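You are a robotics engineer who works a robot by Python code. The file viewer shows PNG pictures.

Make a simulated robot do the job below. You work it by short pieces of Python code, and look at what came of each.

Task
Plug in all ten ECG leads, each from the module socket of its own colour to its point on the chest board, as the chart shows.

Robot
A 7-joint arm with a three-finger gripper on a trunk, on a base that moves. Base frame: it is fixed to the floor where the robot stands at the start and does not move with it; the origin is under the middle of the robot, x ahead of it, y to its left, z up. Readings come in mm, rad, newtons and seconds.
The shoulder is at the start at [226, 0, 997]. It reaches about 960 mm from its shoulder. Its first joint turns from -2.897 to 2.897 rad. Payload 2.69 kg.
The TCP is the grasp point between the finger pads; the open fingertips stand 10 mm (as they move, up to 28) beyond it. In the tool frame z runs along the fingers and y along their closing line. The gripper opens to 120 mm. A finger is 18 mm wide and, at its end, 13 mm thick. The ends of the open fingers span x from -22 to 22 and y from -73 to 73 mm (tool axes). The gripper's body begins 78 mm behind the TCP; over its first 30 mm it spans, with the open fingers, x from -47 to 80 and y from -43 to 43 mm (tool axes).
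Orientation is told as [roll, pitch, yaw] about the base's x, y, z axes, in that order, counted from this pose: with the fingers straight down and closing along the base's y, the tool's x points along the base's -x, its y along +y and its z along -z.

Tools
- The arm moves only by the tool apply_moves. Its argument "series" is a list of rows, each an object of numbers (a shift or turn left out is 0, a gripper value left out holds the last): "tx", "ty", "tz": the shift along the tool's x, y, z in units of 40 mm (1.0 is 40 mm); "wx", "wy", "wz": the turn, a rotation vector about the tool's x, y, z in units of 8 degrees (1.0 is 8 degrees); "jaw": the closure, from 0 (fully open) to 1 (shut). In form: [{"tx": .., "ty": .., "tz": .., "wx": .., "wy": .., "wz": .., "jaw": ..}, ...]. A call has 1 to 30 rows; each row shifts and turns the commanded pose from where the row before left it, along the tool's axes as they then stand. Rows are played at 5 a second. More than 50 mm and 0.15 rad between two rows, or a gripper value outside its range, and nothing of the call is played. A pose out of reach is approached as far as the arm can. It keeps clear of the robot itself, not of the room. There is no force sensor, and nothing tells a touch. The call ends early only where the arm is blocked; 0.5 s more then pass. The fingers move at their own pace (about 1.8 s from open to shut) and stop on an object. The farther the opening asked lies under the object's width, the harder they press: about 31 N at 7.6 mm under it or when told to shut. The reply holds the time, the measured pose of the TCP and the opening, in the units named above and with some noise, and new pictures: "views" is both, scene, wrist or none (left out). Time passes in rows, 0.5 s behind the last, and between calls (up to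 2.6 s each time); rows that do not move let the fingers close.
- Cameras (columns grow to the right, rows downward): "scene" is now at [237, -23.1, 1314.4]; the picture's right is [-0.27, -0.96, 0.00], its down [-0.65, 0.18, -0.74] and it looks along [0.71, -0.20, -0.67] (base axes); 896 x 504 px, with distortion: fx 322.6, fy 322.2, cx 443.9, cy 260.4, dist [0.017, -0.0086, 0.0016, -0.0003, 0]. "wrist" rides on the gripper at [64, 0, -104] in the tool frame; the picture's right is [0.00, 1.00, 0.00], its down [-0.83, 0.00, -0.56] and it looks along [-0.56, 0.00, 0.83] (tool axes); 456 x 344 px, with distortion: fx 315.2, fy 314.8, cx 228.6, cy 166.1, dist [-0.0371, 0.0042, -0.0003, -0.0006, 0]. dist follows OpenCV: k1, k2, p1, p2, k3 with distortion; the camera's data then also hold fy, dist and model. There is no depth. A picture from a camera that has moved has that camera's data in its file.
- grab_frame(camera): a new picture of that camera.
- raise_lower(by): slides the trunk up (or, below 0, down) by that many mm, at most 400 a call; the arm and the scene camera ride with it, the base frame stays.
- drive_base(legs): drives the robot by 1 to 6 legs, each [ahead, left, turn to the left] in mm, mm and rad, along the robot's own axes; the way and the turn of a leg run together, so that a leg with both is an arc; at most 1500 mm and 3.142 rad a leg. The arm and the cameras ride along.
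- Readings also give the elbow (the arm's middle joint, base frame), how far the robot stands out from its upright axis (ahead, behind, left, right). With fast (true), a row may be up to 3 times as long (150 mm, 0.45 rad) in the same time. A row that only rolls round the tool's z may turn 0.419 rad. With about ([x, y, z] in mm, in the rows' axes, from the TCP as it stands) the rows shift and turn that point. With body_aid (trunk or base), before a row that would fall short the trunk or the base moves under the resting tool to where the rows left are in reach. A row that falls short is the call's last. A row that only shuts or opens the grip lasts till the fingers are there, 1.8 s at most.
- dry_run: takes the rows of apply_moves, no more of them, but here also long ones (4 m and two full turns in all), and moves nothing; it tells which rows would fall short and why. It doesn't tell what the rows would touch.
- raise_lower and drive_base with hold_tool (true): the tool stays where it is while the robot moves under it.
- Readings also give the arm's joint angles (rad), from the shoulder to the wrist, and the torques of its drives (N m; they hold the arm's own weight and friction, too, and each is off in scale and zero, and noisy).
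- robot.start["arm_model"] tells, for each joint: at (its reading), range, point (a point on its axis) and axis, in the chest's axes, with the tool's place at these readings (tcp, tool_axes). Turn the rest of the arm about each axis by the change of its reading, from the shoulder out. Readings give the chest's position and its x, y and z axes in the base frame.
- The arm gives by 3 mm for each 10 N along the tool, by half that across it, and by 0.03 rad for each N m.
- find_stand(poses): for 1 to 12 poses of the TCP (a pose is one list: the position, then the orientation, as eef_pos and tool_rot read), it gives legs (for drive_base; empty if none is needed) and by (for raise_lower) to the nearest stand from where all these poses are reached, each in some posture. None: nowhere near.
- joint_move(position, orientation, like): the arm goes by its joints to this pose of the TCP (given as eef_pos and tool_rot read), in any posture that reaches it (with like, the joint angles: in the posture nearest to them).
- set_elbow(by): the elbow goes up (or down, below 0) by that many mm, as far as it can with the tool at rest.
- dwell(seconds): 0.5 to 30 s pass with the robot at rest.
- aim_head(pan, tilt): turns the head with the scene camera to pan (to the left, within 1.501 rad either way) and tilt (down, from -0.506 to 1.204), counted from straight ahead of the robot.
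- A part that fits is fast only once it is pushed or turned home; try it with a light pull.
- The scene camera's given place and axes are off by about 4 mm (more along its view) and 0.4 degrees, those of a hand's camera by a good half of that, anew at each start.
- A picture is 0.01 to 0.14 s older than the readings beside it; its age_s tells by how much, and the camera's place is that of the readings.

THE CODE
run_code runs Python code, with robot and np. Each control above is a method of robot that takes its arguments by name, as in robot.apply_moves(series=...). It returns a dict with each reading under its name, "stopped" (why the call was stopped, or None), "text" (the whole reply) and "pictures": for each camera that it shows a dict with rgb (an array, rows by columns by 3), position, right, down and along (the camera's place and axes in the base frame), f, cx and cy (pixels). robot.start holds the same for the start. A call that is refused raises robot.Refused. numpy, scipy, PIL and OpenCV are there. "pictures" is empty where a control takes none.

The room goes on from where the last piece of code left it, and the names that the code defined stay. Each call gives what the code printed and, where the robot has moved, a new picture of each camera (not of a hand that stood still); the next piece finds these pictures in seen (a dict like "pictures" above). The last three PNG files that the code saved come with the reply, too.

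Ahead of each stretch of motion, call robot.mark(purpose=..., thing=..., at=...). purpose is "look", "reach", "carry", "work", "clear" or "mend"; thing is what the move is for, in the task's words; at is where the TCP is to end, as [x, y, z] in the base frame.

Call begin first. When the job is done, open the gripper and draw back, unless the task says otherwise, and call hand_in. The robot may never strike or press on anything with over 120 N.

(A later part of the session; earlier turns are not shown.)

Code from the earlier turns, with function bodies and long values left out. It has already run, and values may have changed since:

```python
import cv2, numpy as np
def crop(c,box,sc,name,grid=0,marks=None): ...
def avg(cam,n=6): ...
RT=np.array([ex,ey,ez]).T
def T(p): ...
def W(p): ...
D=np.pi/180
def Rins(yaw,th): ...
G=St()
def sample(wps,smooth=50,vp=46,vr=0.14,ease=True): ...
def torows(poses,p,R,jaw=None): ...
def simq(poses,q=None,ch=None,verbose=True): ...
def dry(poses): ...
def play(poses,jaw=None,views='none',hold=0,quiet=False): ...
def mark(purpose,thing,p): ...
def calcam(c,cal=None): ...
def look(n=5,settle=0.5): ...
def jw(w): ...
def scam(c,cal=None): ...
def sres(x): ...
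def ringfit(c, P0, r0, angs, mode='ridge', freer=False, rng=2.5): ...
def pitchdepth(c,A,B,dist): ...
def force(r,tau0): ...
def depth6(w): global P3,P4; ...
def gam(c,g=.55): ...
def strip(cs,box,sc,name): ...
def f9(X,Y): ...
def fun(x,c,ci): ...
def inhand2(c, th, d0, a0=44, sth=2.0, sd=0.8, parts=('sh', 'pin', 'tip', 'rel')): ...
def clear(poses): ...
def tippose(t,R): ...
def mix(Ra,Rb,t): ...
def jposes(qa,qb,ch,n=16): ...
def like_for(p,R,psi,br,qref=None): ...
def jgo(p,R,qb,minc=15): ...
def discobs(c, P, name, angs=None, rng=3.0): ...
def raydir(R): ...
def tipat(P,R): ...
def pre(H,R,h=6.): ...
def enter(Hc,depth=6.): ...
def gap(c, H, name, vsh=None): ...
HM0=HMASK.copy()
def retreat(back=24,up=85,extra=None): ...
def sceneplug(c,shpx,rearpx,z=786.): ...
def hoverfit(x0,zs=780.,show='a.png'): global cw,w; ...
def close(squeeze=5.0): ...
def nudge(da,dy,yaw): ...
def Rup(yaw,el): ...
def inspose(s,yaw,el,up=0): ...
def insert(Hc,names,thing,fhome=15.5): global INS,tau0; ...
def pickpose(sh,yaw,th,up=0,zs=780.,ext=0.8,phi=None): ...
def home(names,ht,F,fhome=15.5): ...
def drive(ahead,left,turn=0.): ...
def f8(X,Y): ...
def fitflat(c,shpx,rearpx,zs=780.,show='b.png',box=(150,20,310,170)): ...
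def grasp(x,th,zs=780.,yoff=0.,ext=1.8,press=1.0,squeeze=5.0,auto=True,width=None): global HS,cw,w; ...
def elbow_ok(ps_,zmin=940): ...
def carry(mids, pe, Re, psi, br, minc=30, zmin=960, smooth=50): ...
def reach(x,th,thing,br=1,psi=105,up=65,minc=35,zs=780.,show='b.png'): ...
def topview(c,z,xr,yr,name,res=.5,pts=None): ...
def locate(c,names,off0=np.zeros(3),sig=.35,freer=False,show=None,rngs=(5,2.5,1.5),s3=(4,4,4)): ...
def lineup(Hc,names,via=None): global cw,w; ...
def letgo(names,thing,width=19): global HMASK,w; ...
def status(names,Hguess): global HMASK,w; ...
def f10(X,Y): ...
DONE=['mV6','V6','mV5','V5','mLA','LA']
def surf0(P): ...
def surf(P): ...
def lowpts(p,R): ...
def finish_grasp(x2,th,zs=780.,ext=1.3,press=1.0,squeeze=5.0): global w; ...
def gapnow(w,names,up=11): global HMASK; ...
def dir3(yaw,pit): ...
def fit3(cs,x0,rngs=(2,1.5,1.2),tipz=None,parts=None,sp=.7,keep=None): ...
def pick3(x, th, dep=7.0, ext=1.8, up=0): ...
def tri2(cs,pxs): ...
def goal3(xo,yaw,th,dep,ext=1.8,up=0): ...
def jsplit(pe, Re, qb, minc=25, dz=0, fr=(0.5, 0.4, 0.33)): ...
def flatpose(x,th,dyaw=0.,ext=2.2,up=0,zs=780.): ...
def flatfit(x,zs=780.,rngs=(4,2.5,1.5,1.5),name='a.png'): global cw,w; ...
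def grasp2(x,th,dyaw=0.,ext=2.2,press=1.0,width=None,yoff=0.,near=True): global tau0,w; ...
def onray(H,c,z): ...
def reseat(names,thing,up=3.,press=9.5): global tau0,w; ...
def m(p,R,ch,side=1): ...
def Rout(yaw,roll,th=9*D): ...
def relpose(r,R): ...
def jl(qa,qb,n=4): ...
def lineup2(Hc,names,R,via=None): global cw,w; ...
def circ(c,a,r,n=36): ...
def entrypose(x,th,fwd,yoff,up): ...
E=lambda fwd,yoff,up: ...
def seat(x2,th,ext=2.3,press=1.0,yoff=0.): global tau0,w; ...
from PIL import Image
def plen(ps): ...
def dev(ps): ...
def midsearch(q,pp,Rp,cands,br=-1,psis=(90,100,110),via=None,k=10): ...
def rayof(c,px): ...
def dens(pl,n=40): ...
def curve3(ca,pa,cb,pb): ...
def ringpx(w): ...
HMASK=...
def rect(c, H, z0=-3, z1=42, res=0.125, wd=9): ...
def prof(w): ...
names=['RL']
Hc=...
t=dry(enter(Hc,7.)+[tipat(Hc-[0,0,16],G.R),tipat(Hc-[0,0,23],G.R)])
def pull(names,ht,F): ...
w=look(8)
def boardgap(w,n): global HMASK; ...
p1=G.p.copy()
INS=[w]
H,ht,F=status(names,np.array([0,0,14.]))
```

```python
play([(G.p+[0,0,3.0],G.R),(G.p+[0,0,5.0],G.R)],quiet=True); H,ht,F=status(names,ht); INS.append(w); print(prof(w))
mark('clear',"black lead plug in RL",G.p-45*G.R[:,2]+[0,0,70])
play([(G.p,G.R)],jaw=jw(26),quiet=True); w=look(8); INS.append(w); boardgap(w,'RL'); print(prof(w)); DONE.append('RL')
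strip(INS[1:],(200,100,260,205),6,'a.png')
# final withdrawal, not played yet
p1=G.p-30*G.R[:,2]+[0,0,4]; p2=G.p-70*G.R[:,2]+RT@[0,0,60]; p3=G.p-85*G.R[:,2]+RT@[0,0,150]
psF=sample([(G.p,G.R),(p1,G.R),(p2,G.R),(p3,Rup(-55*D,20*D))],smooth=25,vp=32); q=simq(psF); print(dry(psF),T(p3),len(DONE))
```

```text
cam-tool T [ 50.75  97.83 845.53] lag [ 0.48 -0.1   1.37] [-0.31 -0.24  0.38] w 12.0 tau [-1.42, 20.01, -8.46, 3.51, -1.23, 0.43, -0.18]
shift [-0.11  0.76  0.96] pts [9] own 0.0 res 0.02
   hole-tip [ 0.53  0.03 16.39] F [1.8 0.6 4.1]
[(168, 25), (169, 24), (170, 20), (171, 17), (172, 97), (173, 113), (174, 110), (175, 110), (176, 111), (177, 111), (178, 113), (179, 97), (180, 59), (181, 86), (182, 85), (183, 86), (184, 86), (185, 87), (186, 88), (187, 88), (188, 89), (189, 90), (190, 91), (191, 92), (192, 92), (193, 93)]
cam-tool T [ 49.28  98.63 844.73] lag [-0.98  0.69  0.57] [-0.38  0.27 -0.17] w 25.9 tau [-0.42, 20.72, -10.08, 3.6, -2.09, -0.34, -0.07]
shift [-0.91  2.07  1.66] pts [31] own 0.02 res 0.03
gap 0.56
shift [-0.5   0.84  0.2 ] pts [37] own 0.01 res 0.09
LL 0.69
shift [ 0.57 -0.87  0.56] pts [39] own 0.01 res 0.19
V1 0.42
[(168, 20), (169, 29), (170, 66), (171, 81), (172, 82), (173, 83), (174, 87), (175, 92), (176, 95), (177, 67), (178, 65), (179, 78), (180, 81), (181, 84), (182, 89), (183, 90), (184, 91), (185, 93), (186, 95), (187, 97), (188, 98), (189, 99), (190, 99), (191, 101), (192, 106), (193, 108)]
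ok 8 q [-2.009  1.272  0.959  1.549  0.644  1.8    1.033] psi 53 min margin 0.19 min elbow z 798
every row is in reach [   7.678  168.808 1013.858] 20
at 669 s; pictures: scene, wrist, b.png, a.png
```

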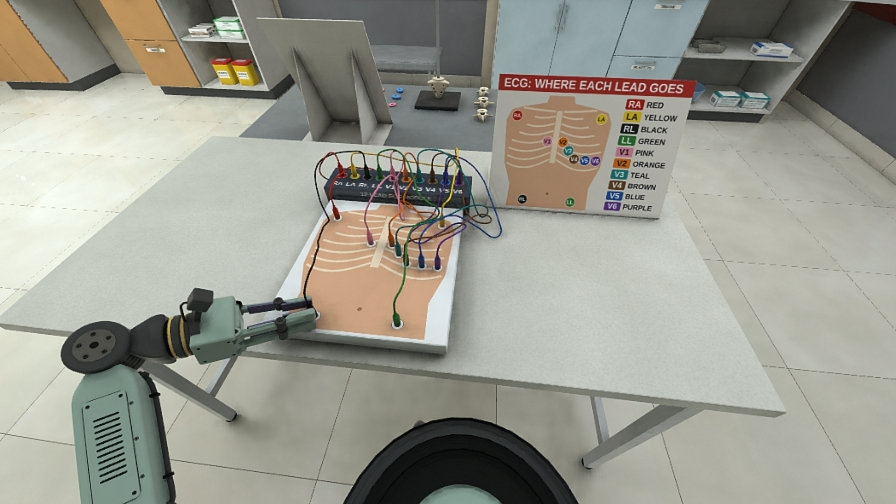

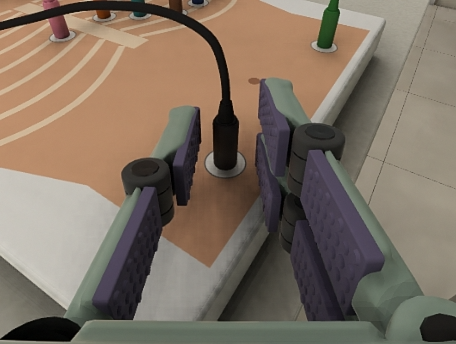

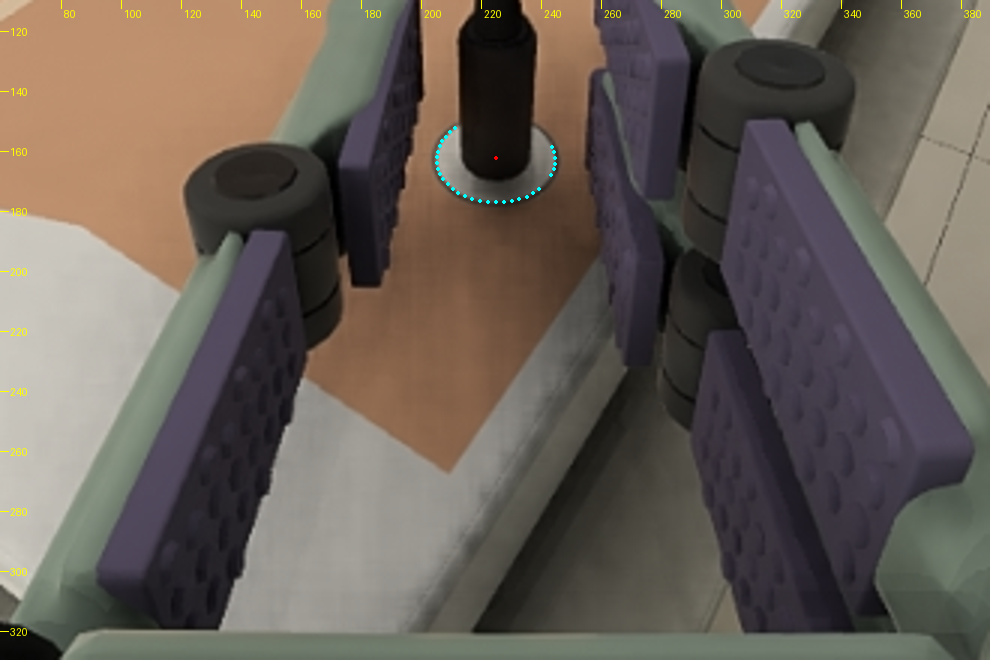

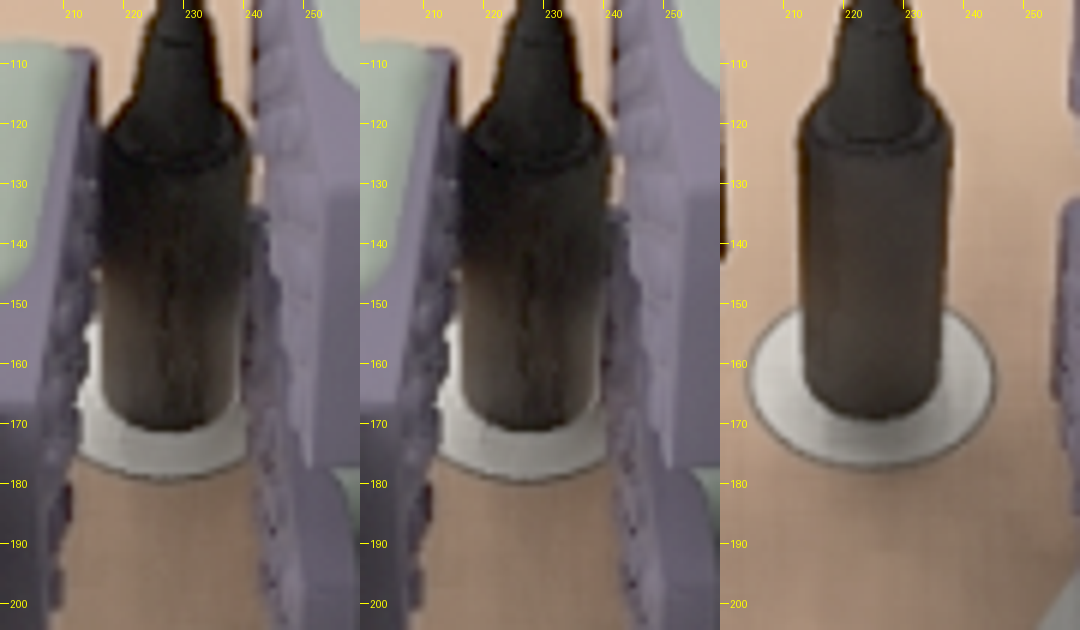

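```python
p1=G.p-32*G.R[:,2]+[0,0,4]; p2=G.p-70*G.R[:,2]+RT@[0,0,55]; p3=W([-5,165,985])
psF=sample([(G.p,G.R),(p1,G.R),(p2,G.R),(p3,Rins(-42*D,10*D))],smooth=25,vp=30,vr=.1); q=simq(psF); t=dry(psF); print(t)
if t.startswith('every'):
    rows=torows(psF,G.p,G.R,None)
    for i,r_ in enumerate(rows):
        r_.pop('jaw',None)
        if i>=3: r_['jaw']=0.0
    mark('clear','black lead plug in RL',p3)
    r=robot.apply_moves(series=rows,views='none'); G.r=r; G.p,G.R=psF[-1]; print(r['stopped'],r['grip_width'],T(r['eef_pos']),T(r['elbow']))
    G.r=robot.dwell(seconds=1.0)
    w=calcam(avg('wrist',10)); crop(gam(w,.85),(0,0,456,344),3,'a.png')
    c=scam(avg('scene',16)); crop(gam(c,.85),(270,130,520,350),5,'s.png'); Image.fromarray(gam(c,.9)).resize((1792,1008),Image.LANCZOS).save('b.png')
```

```text
ok 8 q [-2.184  1.071  0.993  1.737  0.687  1.591  0.98 ] psi 47 min margin 0.19 min elbow z 797
every row is in reach
None 119.7 [ -5.934 164.235 984.1  ] [-340.015   84.342  804.7  ]
at 672 s; pictures: scene, wrist, a.png, s.png, b.png
```

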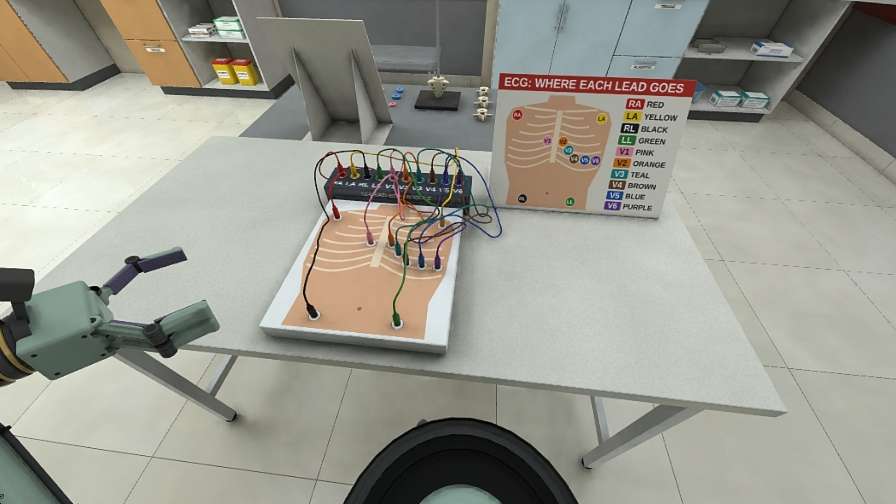

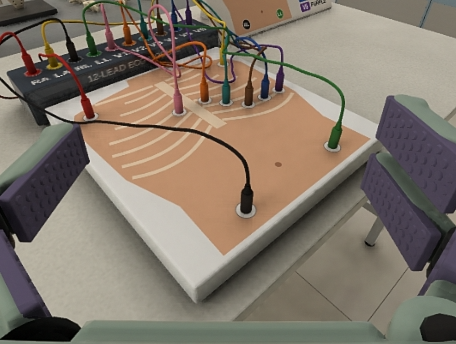

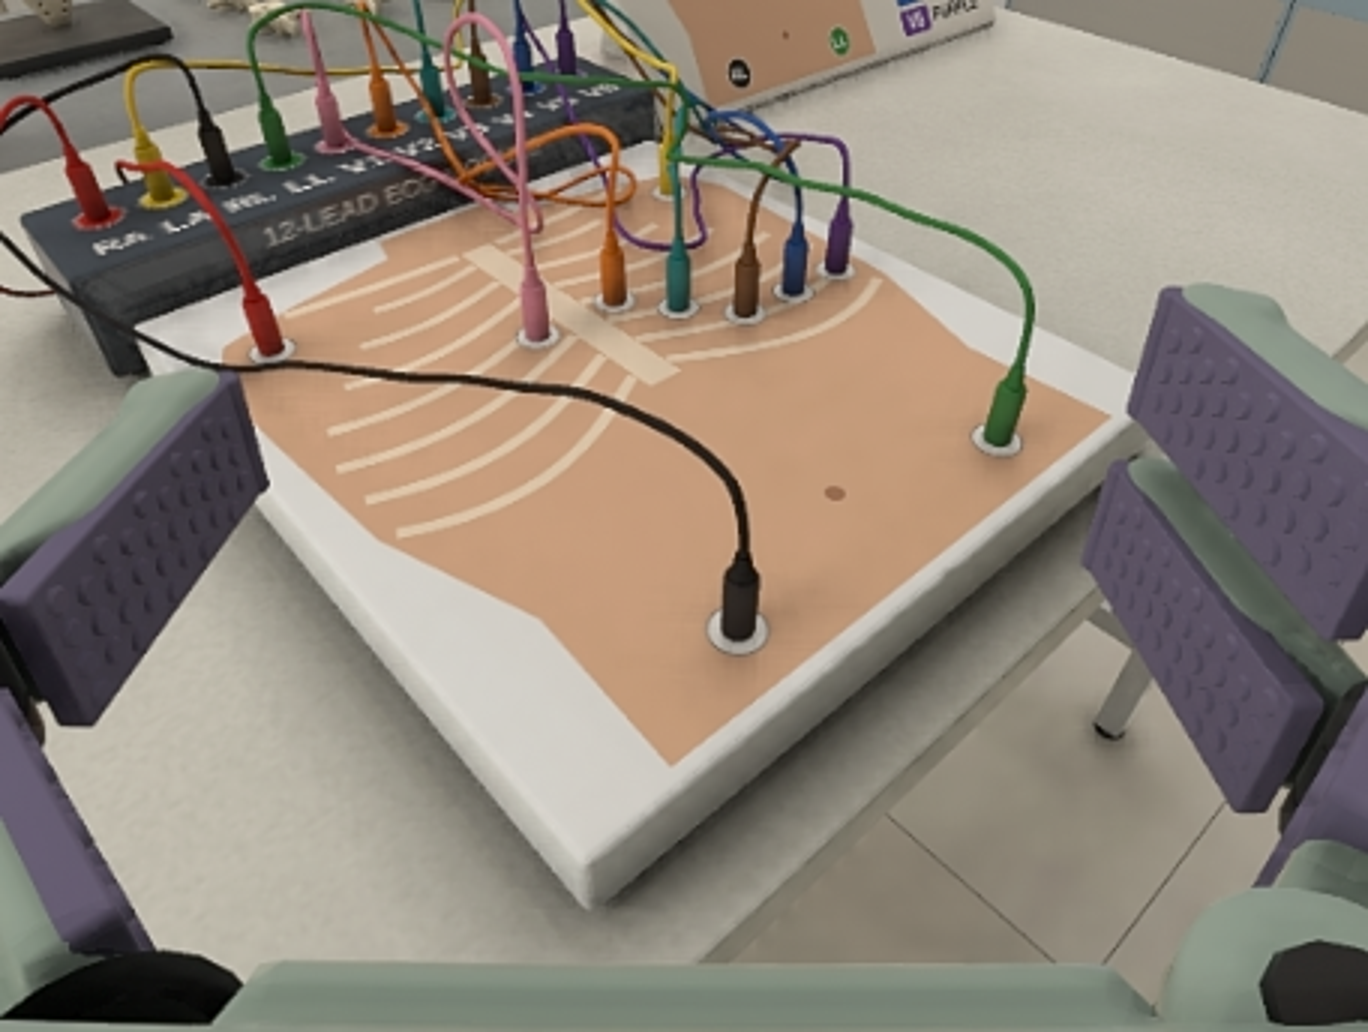

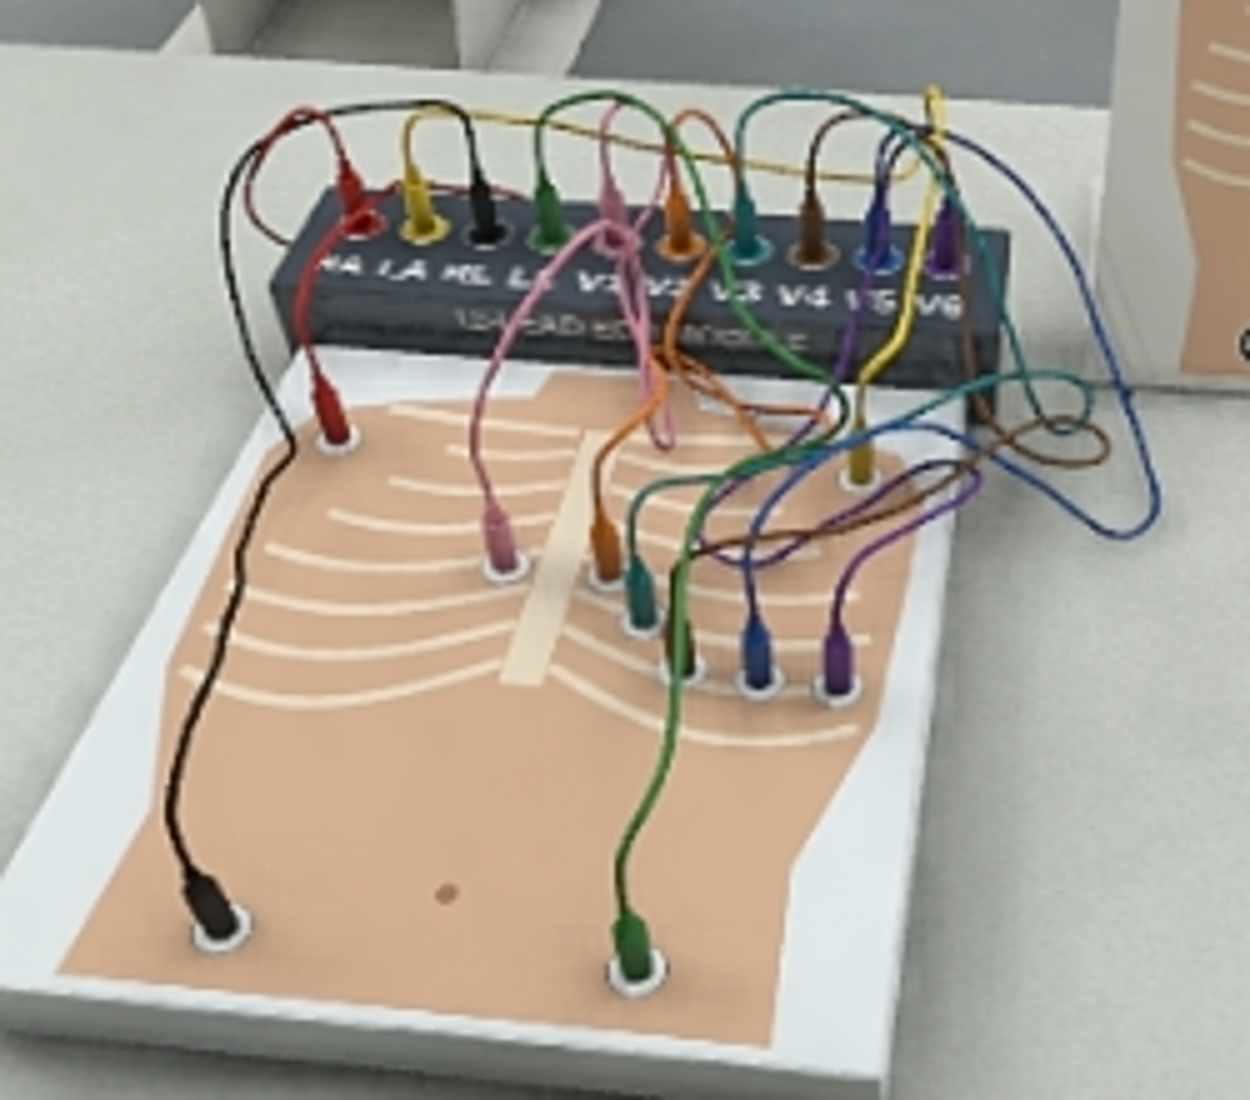

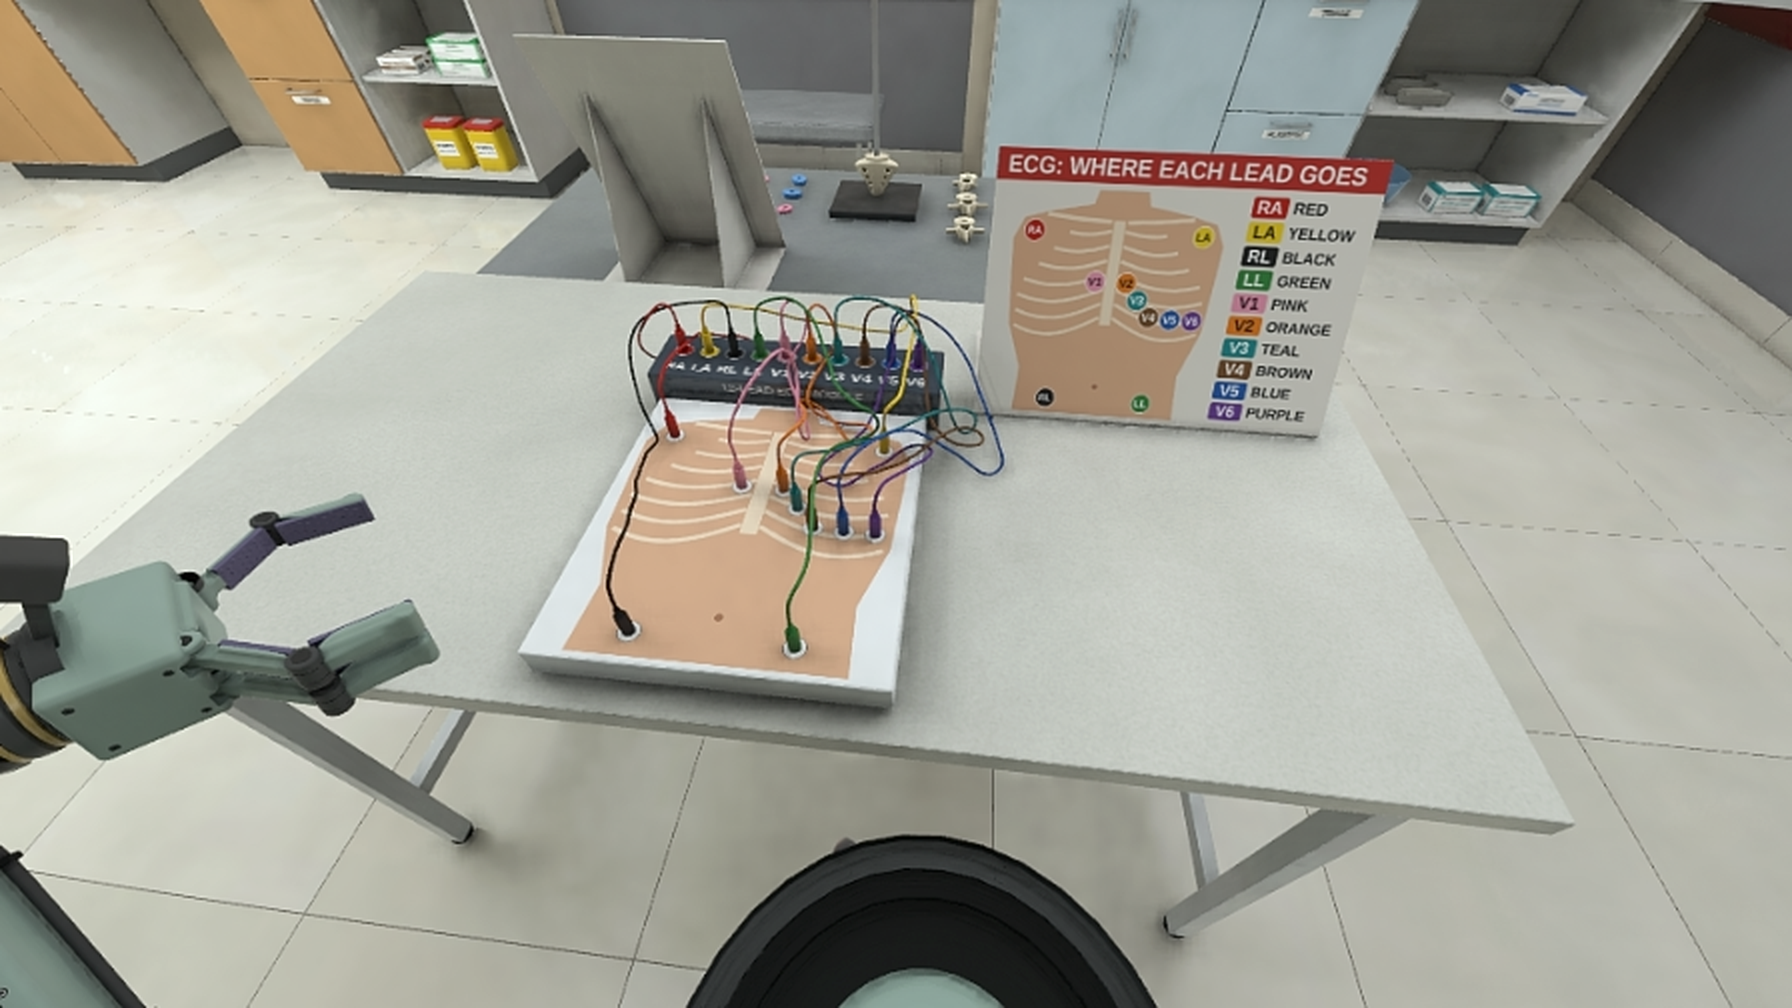

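```python
w=calcam(avg('wrist',24)); HMASK=np.zeros_like(HM0)
try:
    for n in ('RL','LL','V1','V2','V3','V4','V5','V6','RA','mRA','mLA','mLL','mV2'):
        try:
            Hw,_=locate(w,[n],np.zeros(3),s3=(3,3,.5),rngs=(2.5,1.5,1.2)); print('   ',n,gap(w,Hw,n))
        except Exception as e: print(n,'no fit')
finally: HMASK=HM0
crop(gam(w,.8),(160,30,300,125),9,'a.png'); crop(gam(w,.65),(10,0,205,125),7,'b.png')
```

```text
shift [ 1.17  2.1  -0.21] pts [37] own 0.01 res 0.09
    RL 0.94
shift [ 1.46  1.82 -0.24] pts [35] own 0.01 res 0.07
    LL 0.8
shift [ 2.18  1.07 -0.29] pts [37] own 0.01 res 0.18
    V1 0.71
shift [ 2.13  1.19 -0.2 ] pts [35] own 0.01 res 0.15
    V2 0.85
shift [ 1.96  1.38 -0.33] pts [34] own 0.01 res 0.15
    V3 0.78
shift [ 1.63  1.27 -0.21] pts [32] own 0.01 res 0.13
    V4 0.69
shift [ 0.97  1.71 -0.25] pts [30] own 0.0 res 0.1
    V5 1.24
shift [ 1.3   1.08 -0.11] pts [33] own 0.0 res 0.12
    V6 1.0
shift [1.88 1.47 0.  ] pts [37] own 0.01 res 0.19
    RA 1.26
shift [-0.56  0.59 -0.14] pts [8] own 0.0 res 0.05
    mRA -1.05
shift [ 47.87  -9.38 -17.74] pts [38] own 0.0 res 0.18
    mLA -0.29
shift [ 4.   -1.62  0.48] pts [27] own 0.01 res 0.35
    mLL -0.5
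shift [ 8.38 -3.24 -0.02] pts [34] own 0.01 res 0.16
    mV2 0.79
at 672 s; pictures: a.png, b.png
```

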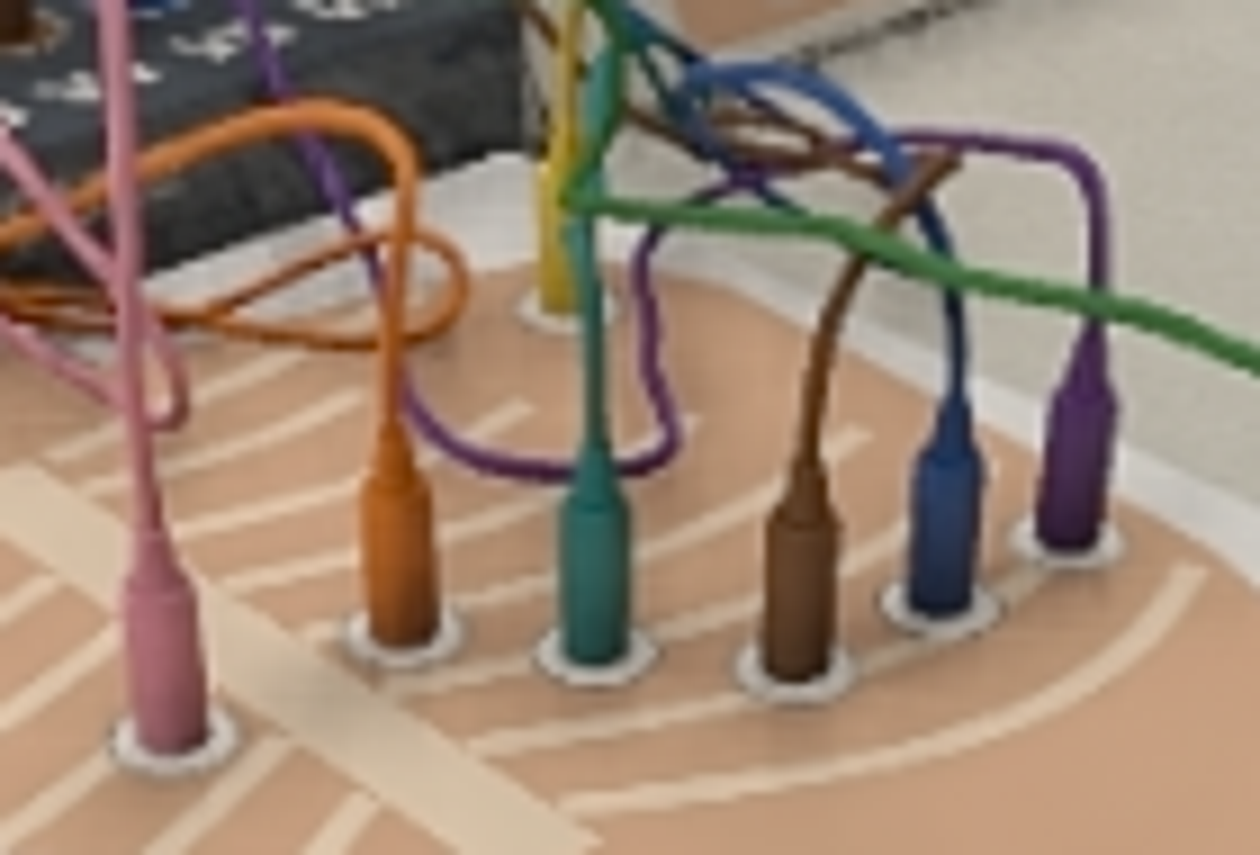

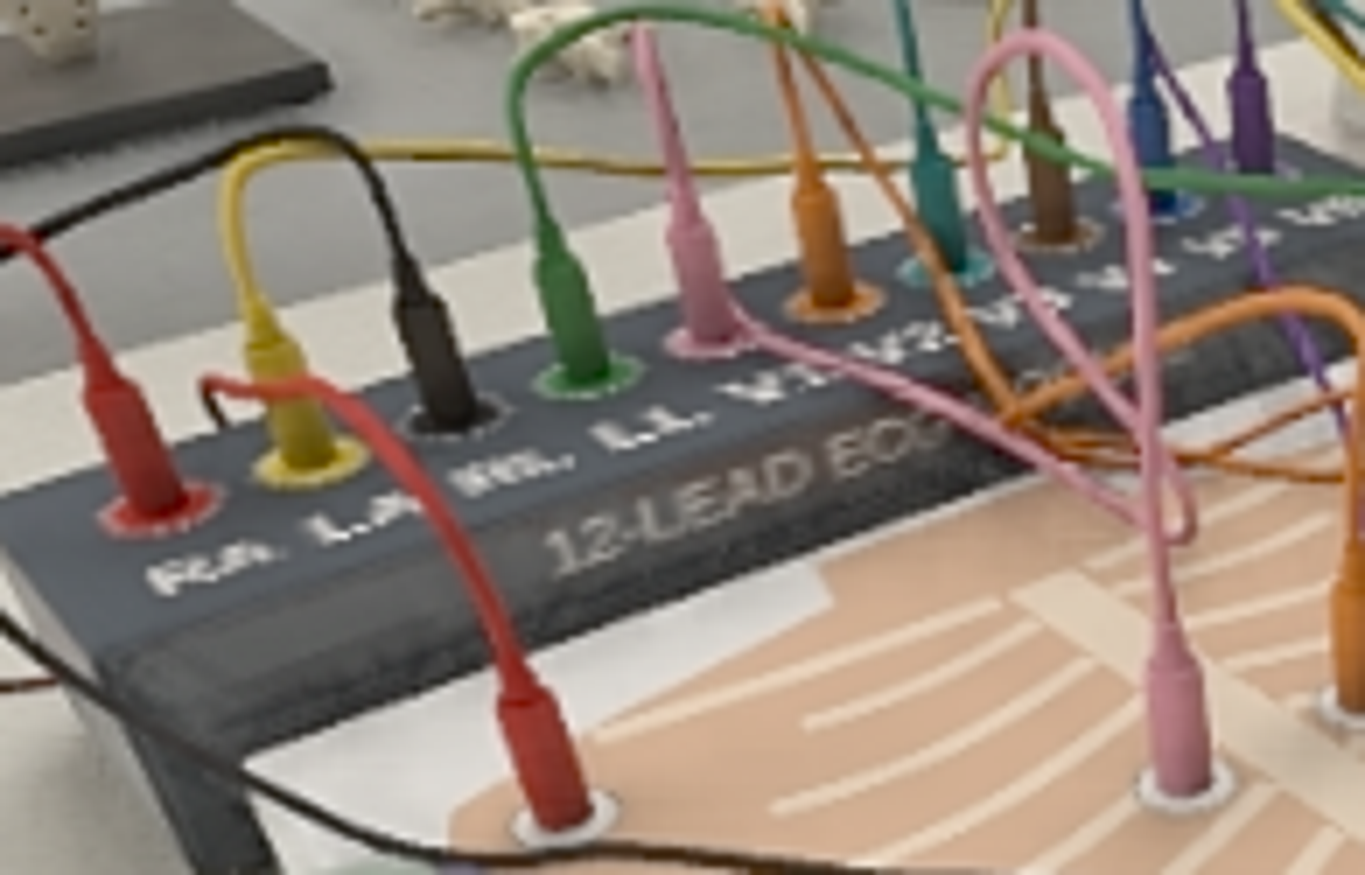

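Request:
hand_in()

```text
Handed in.
```

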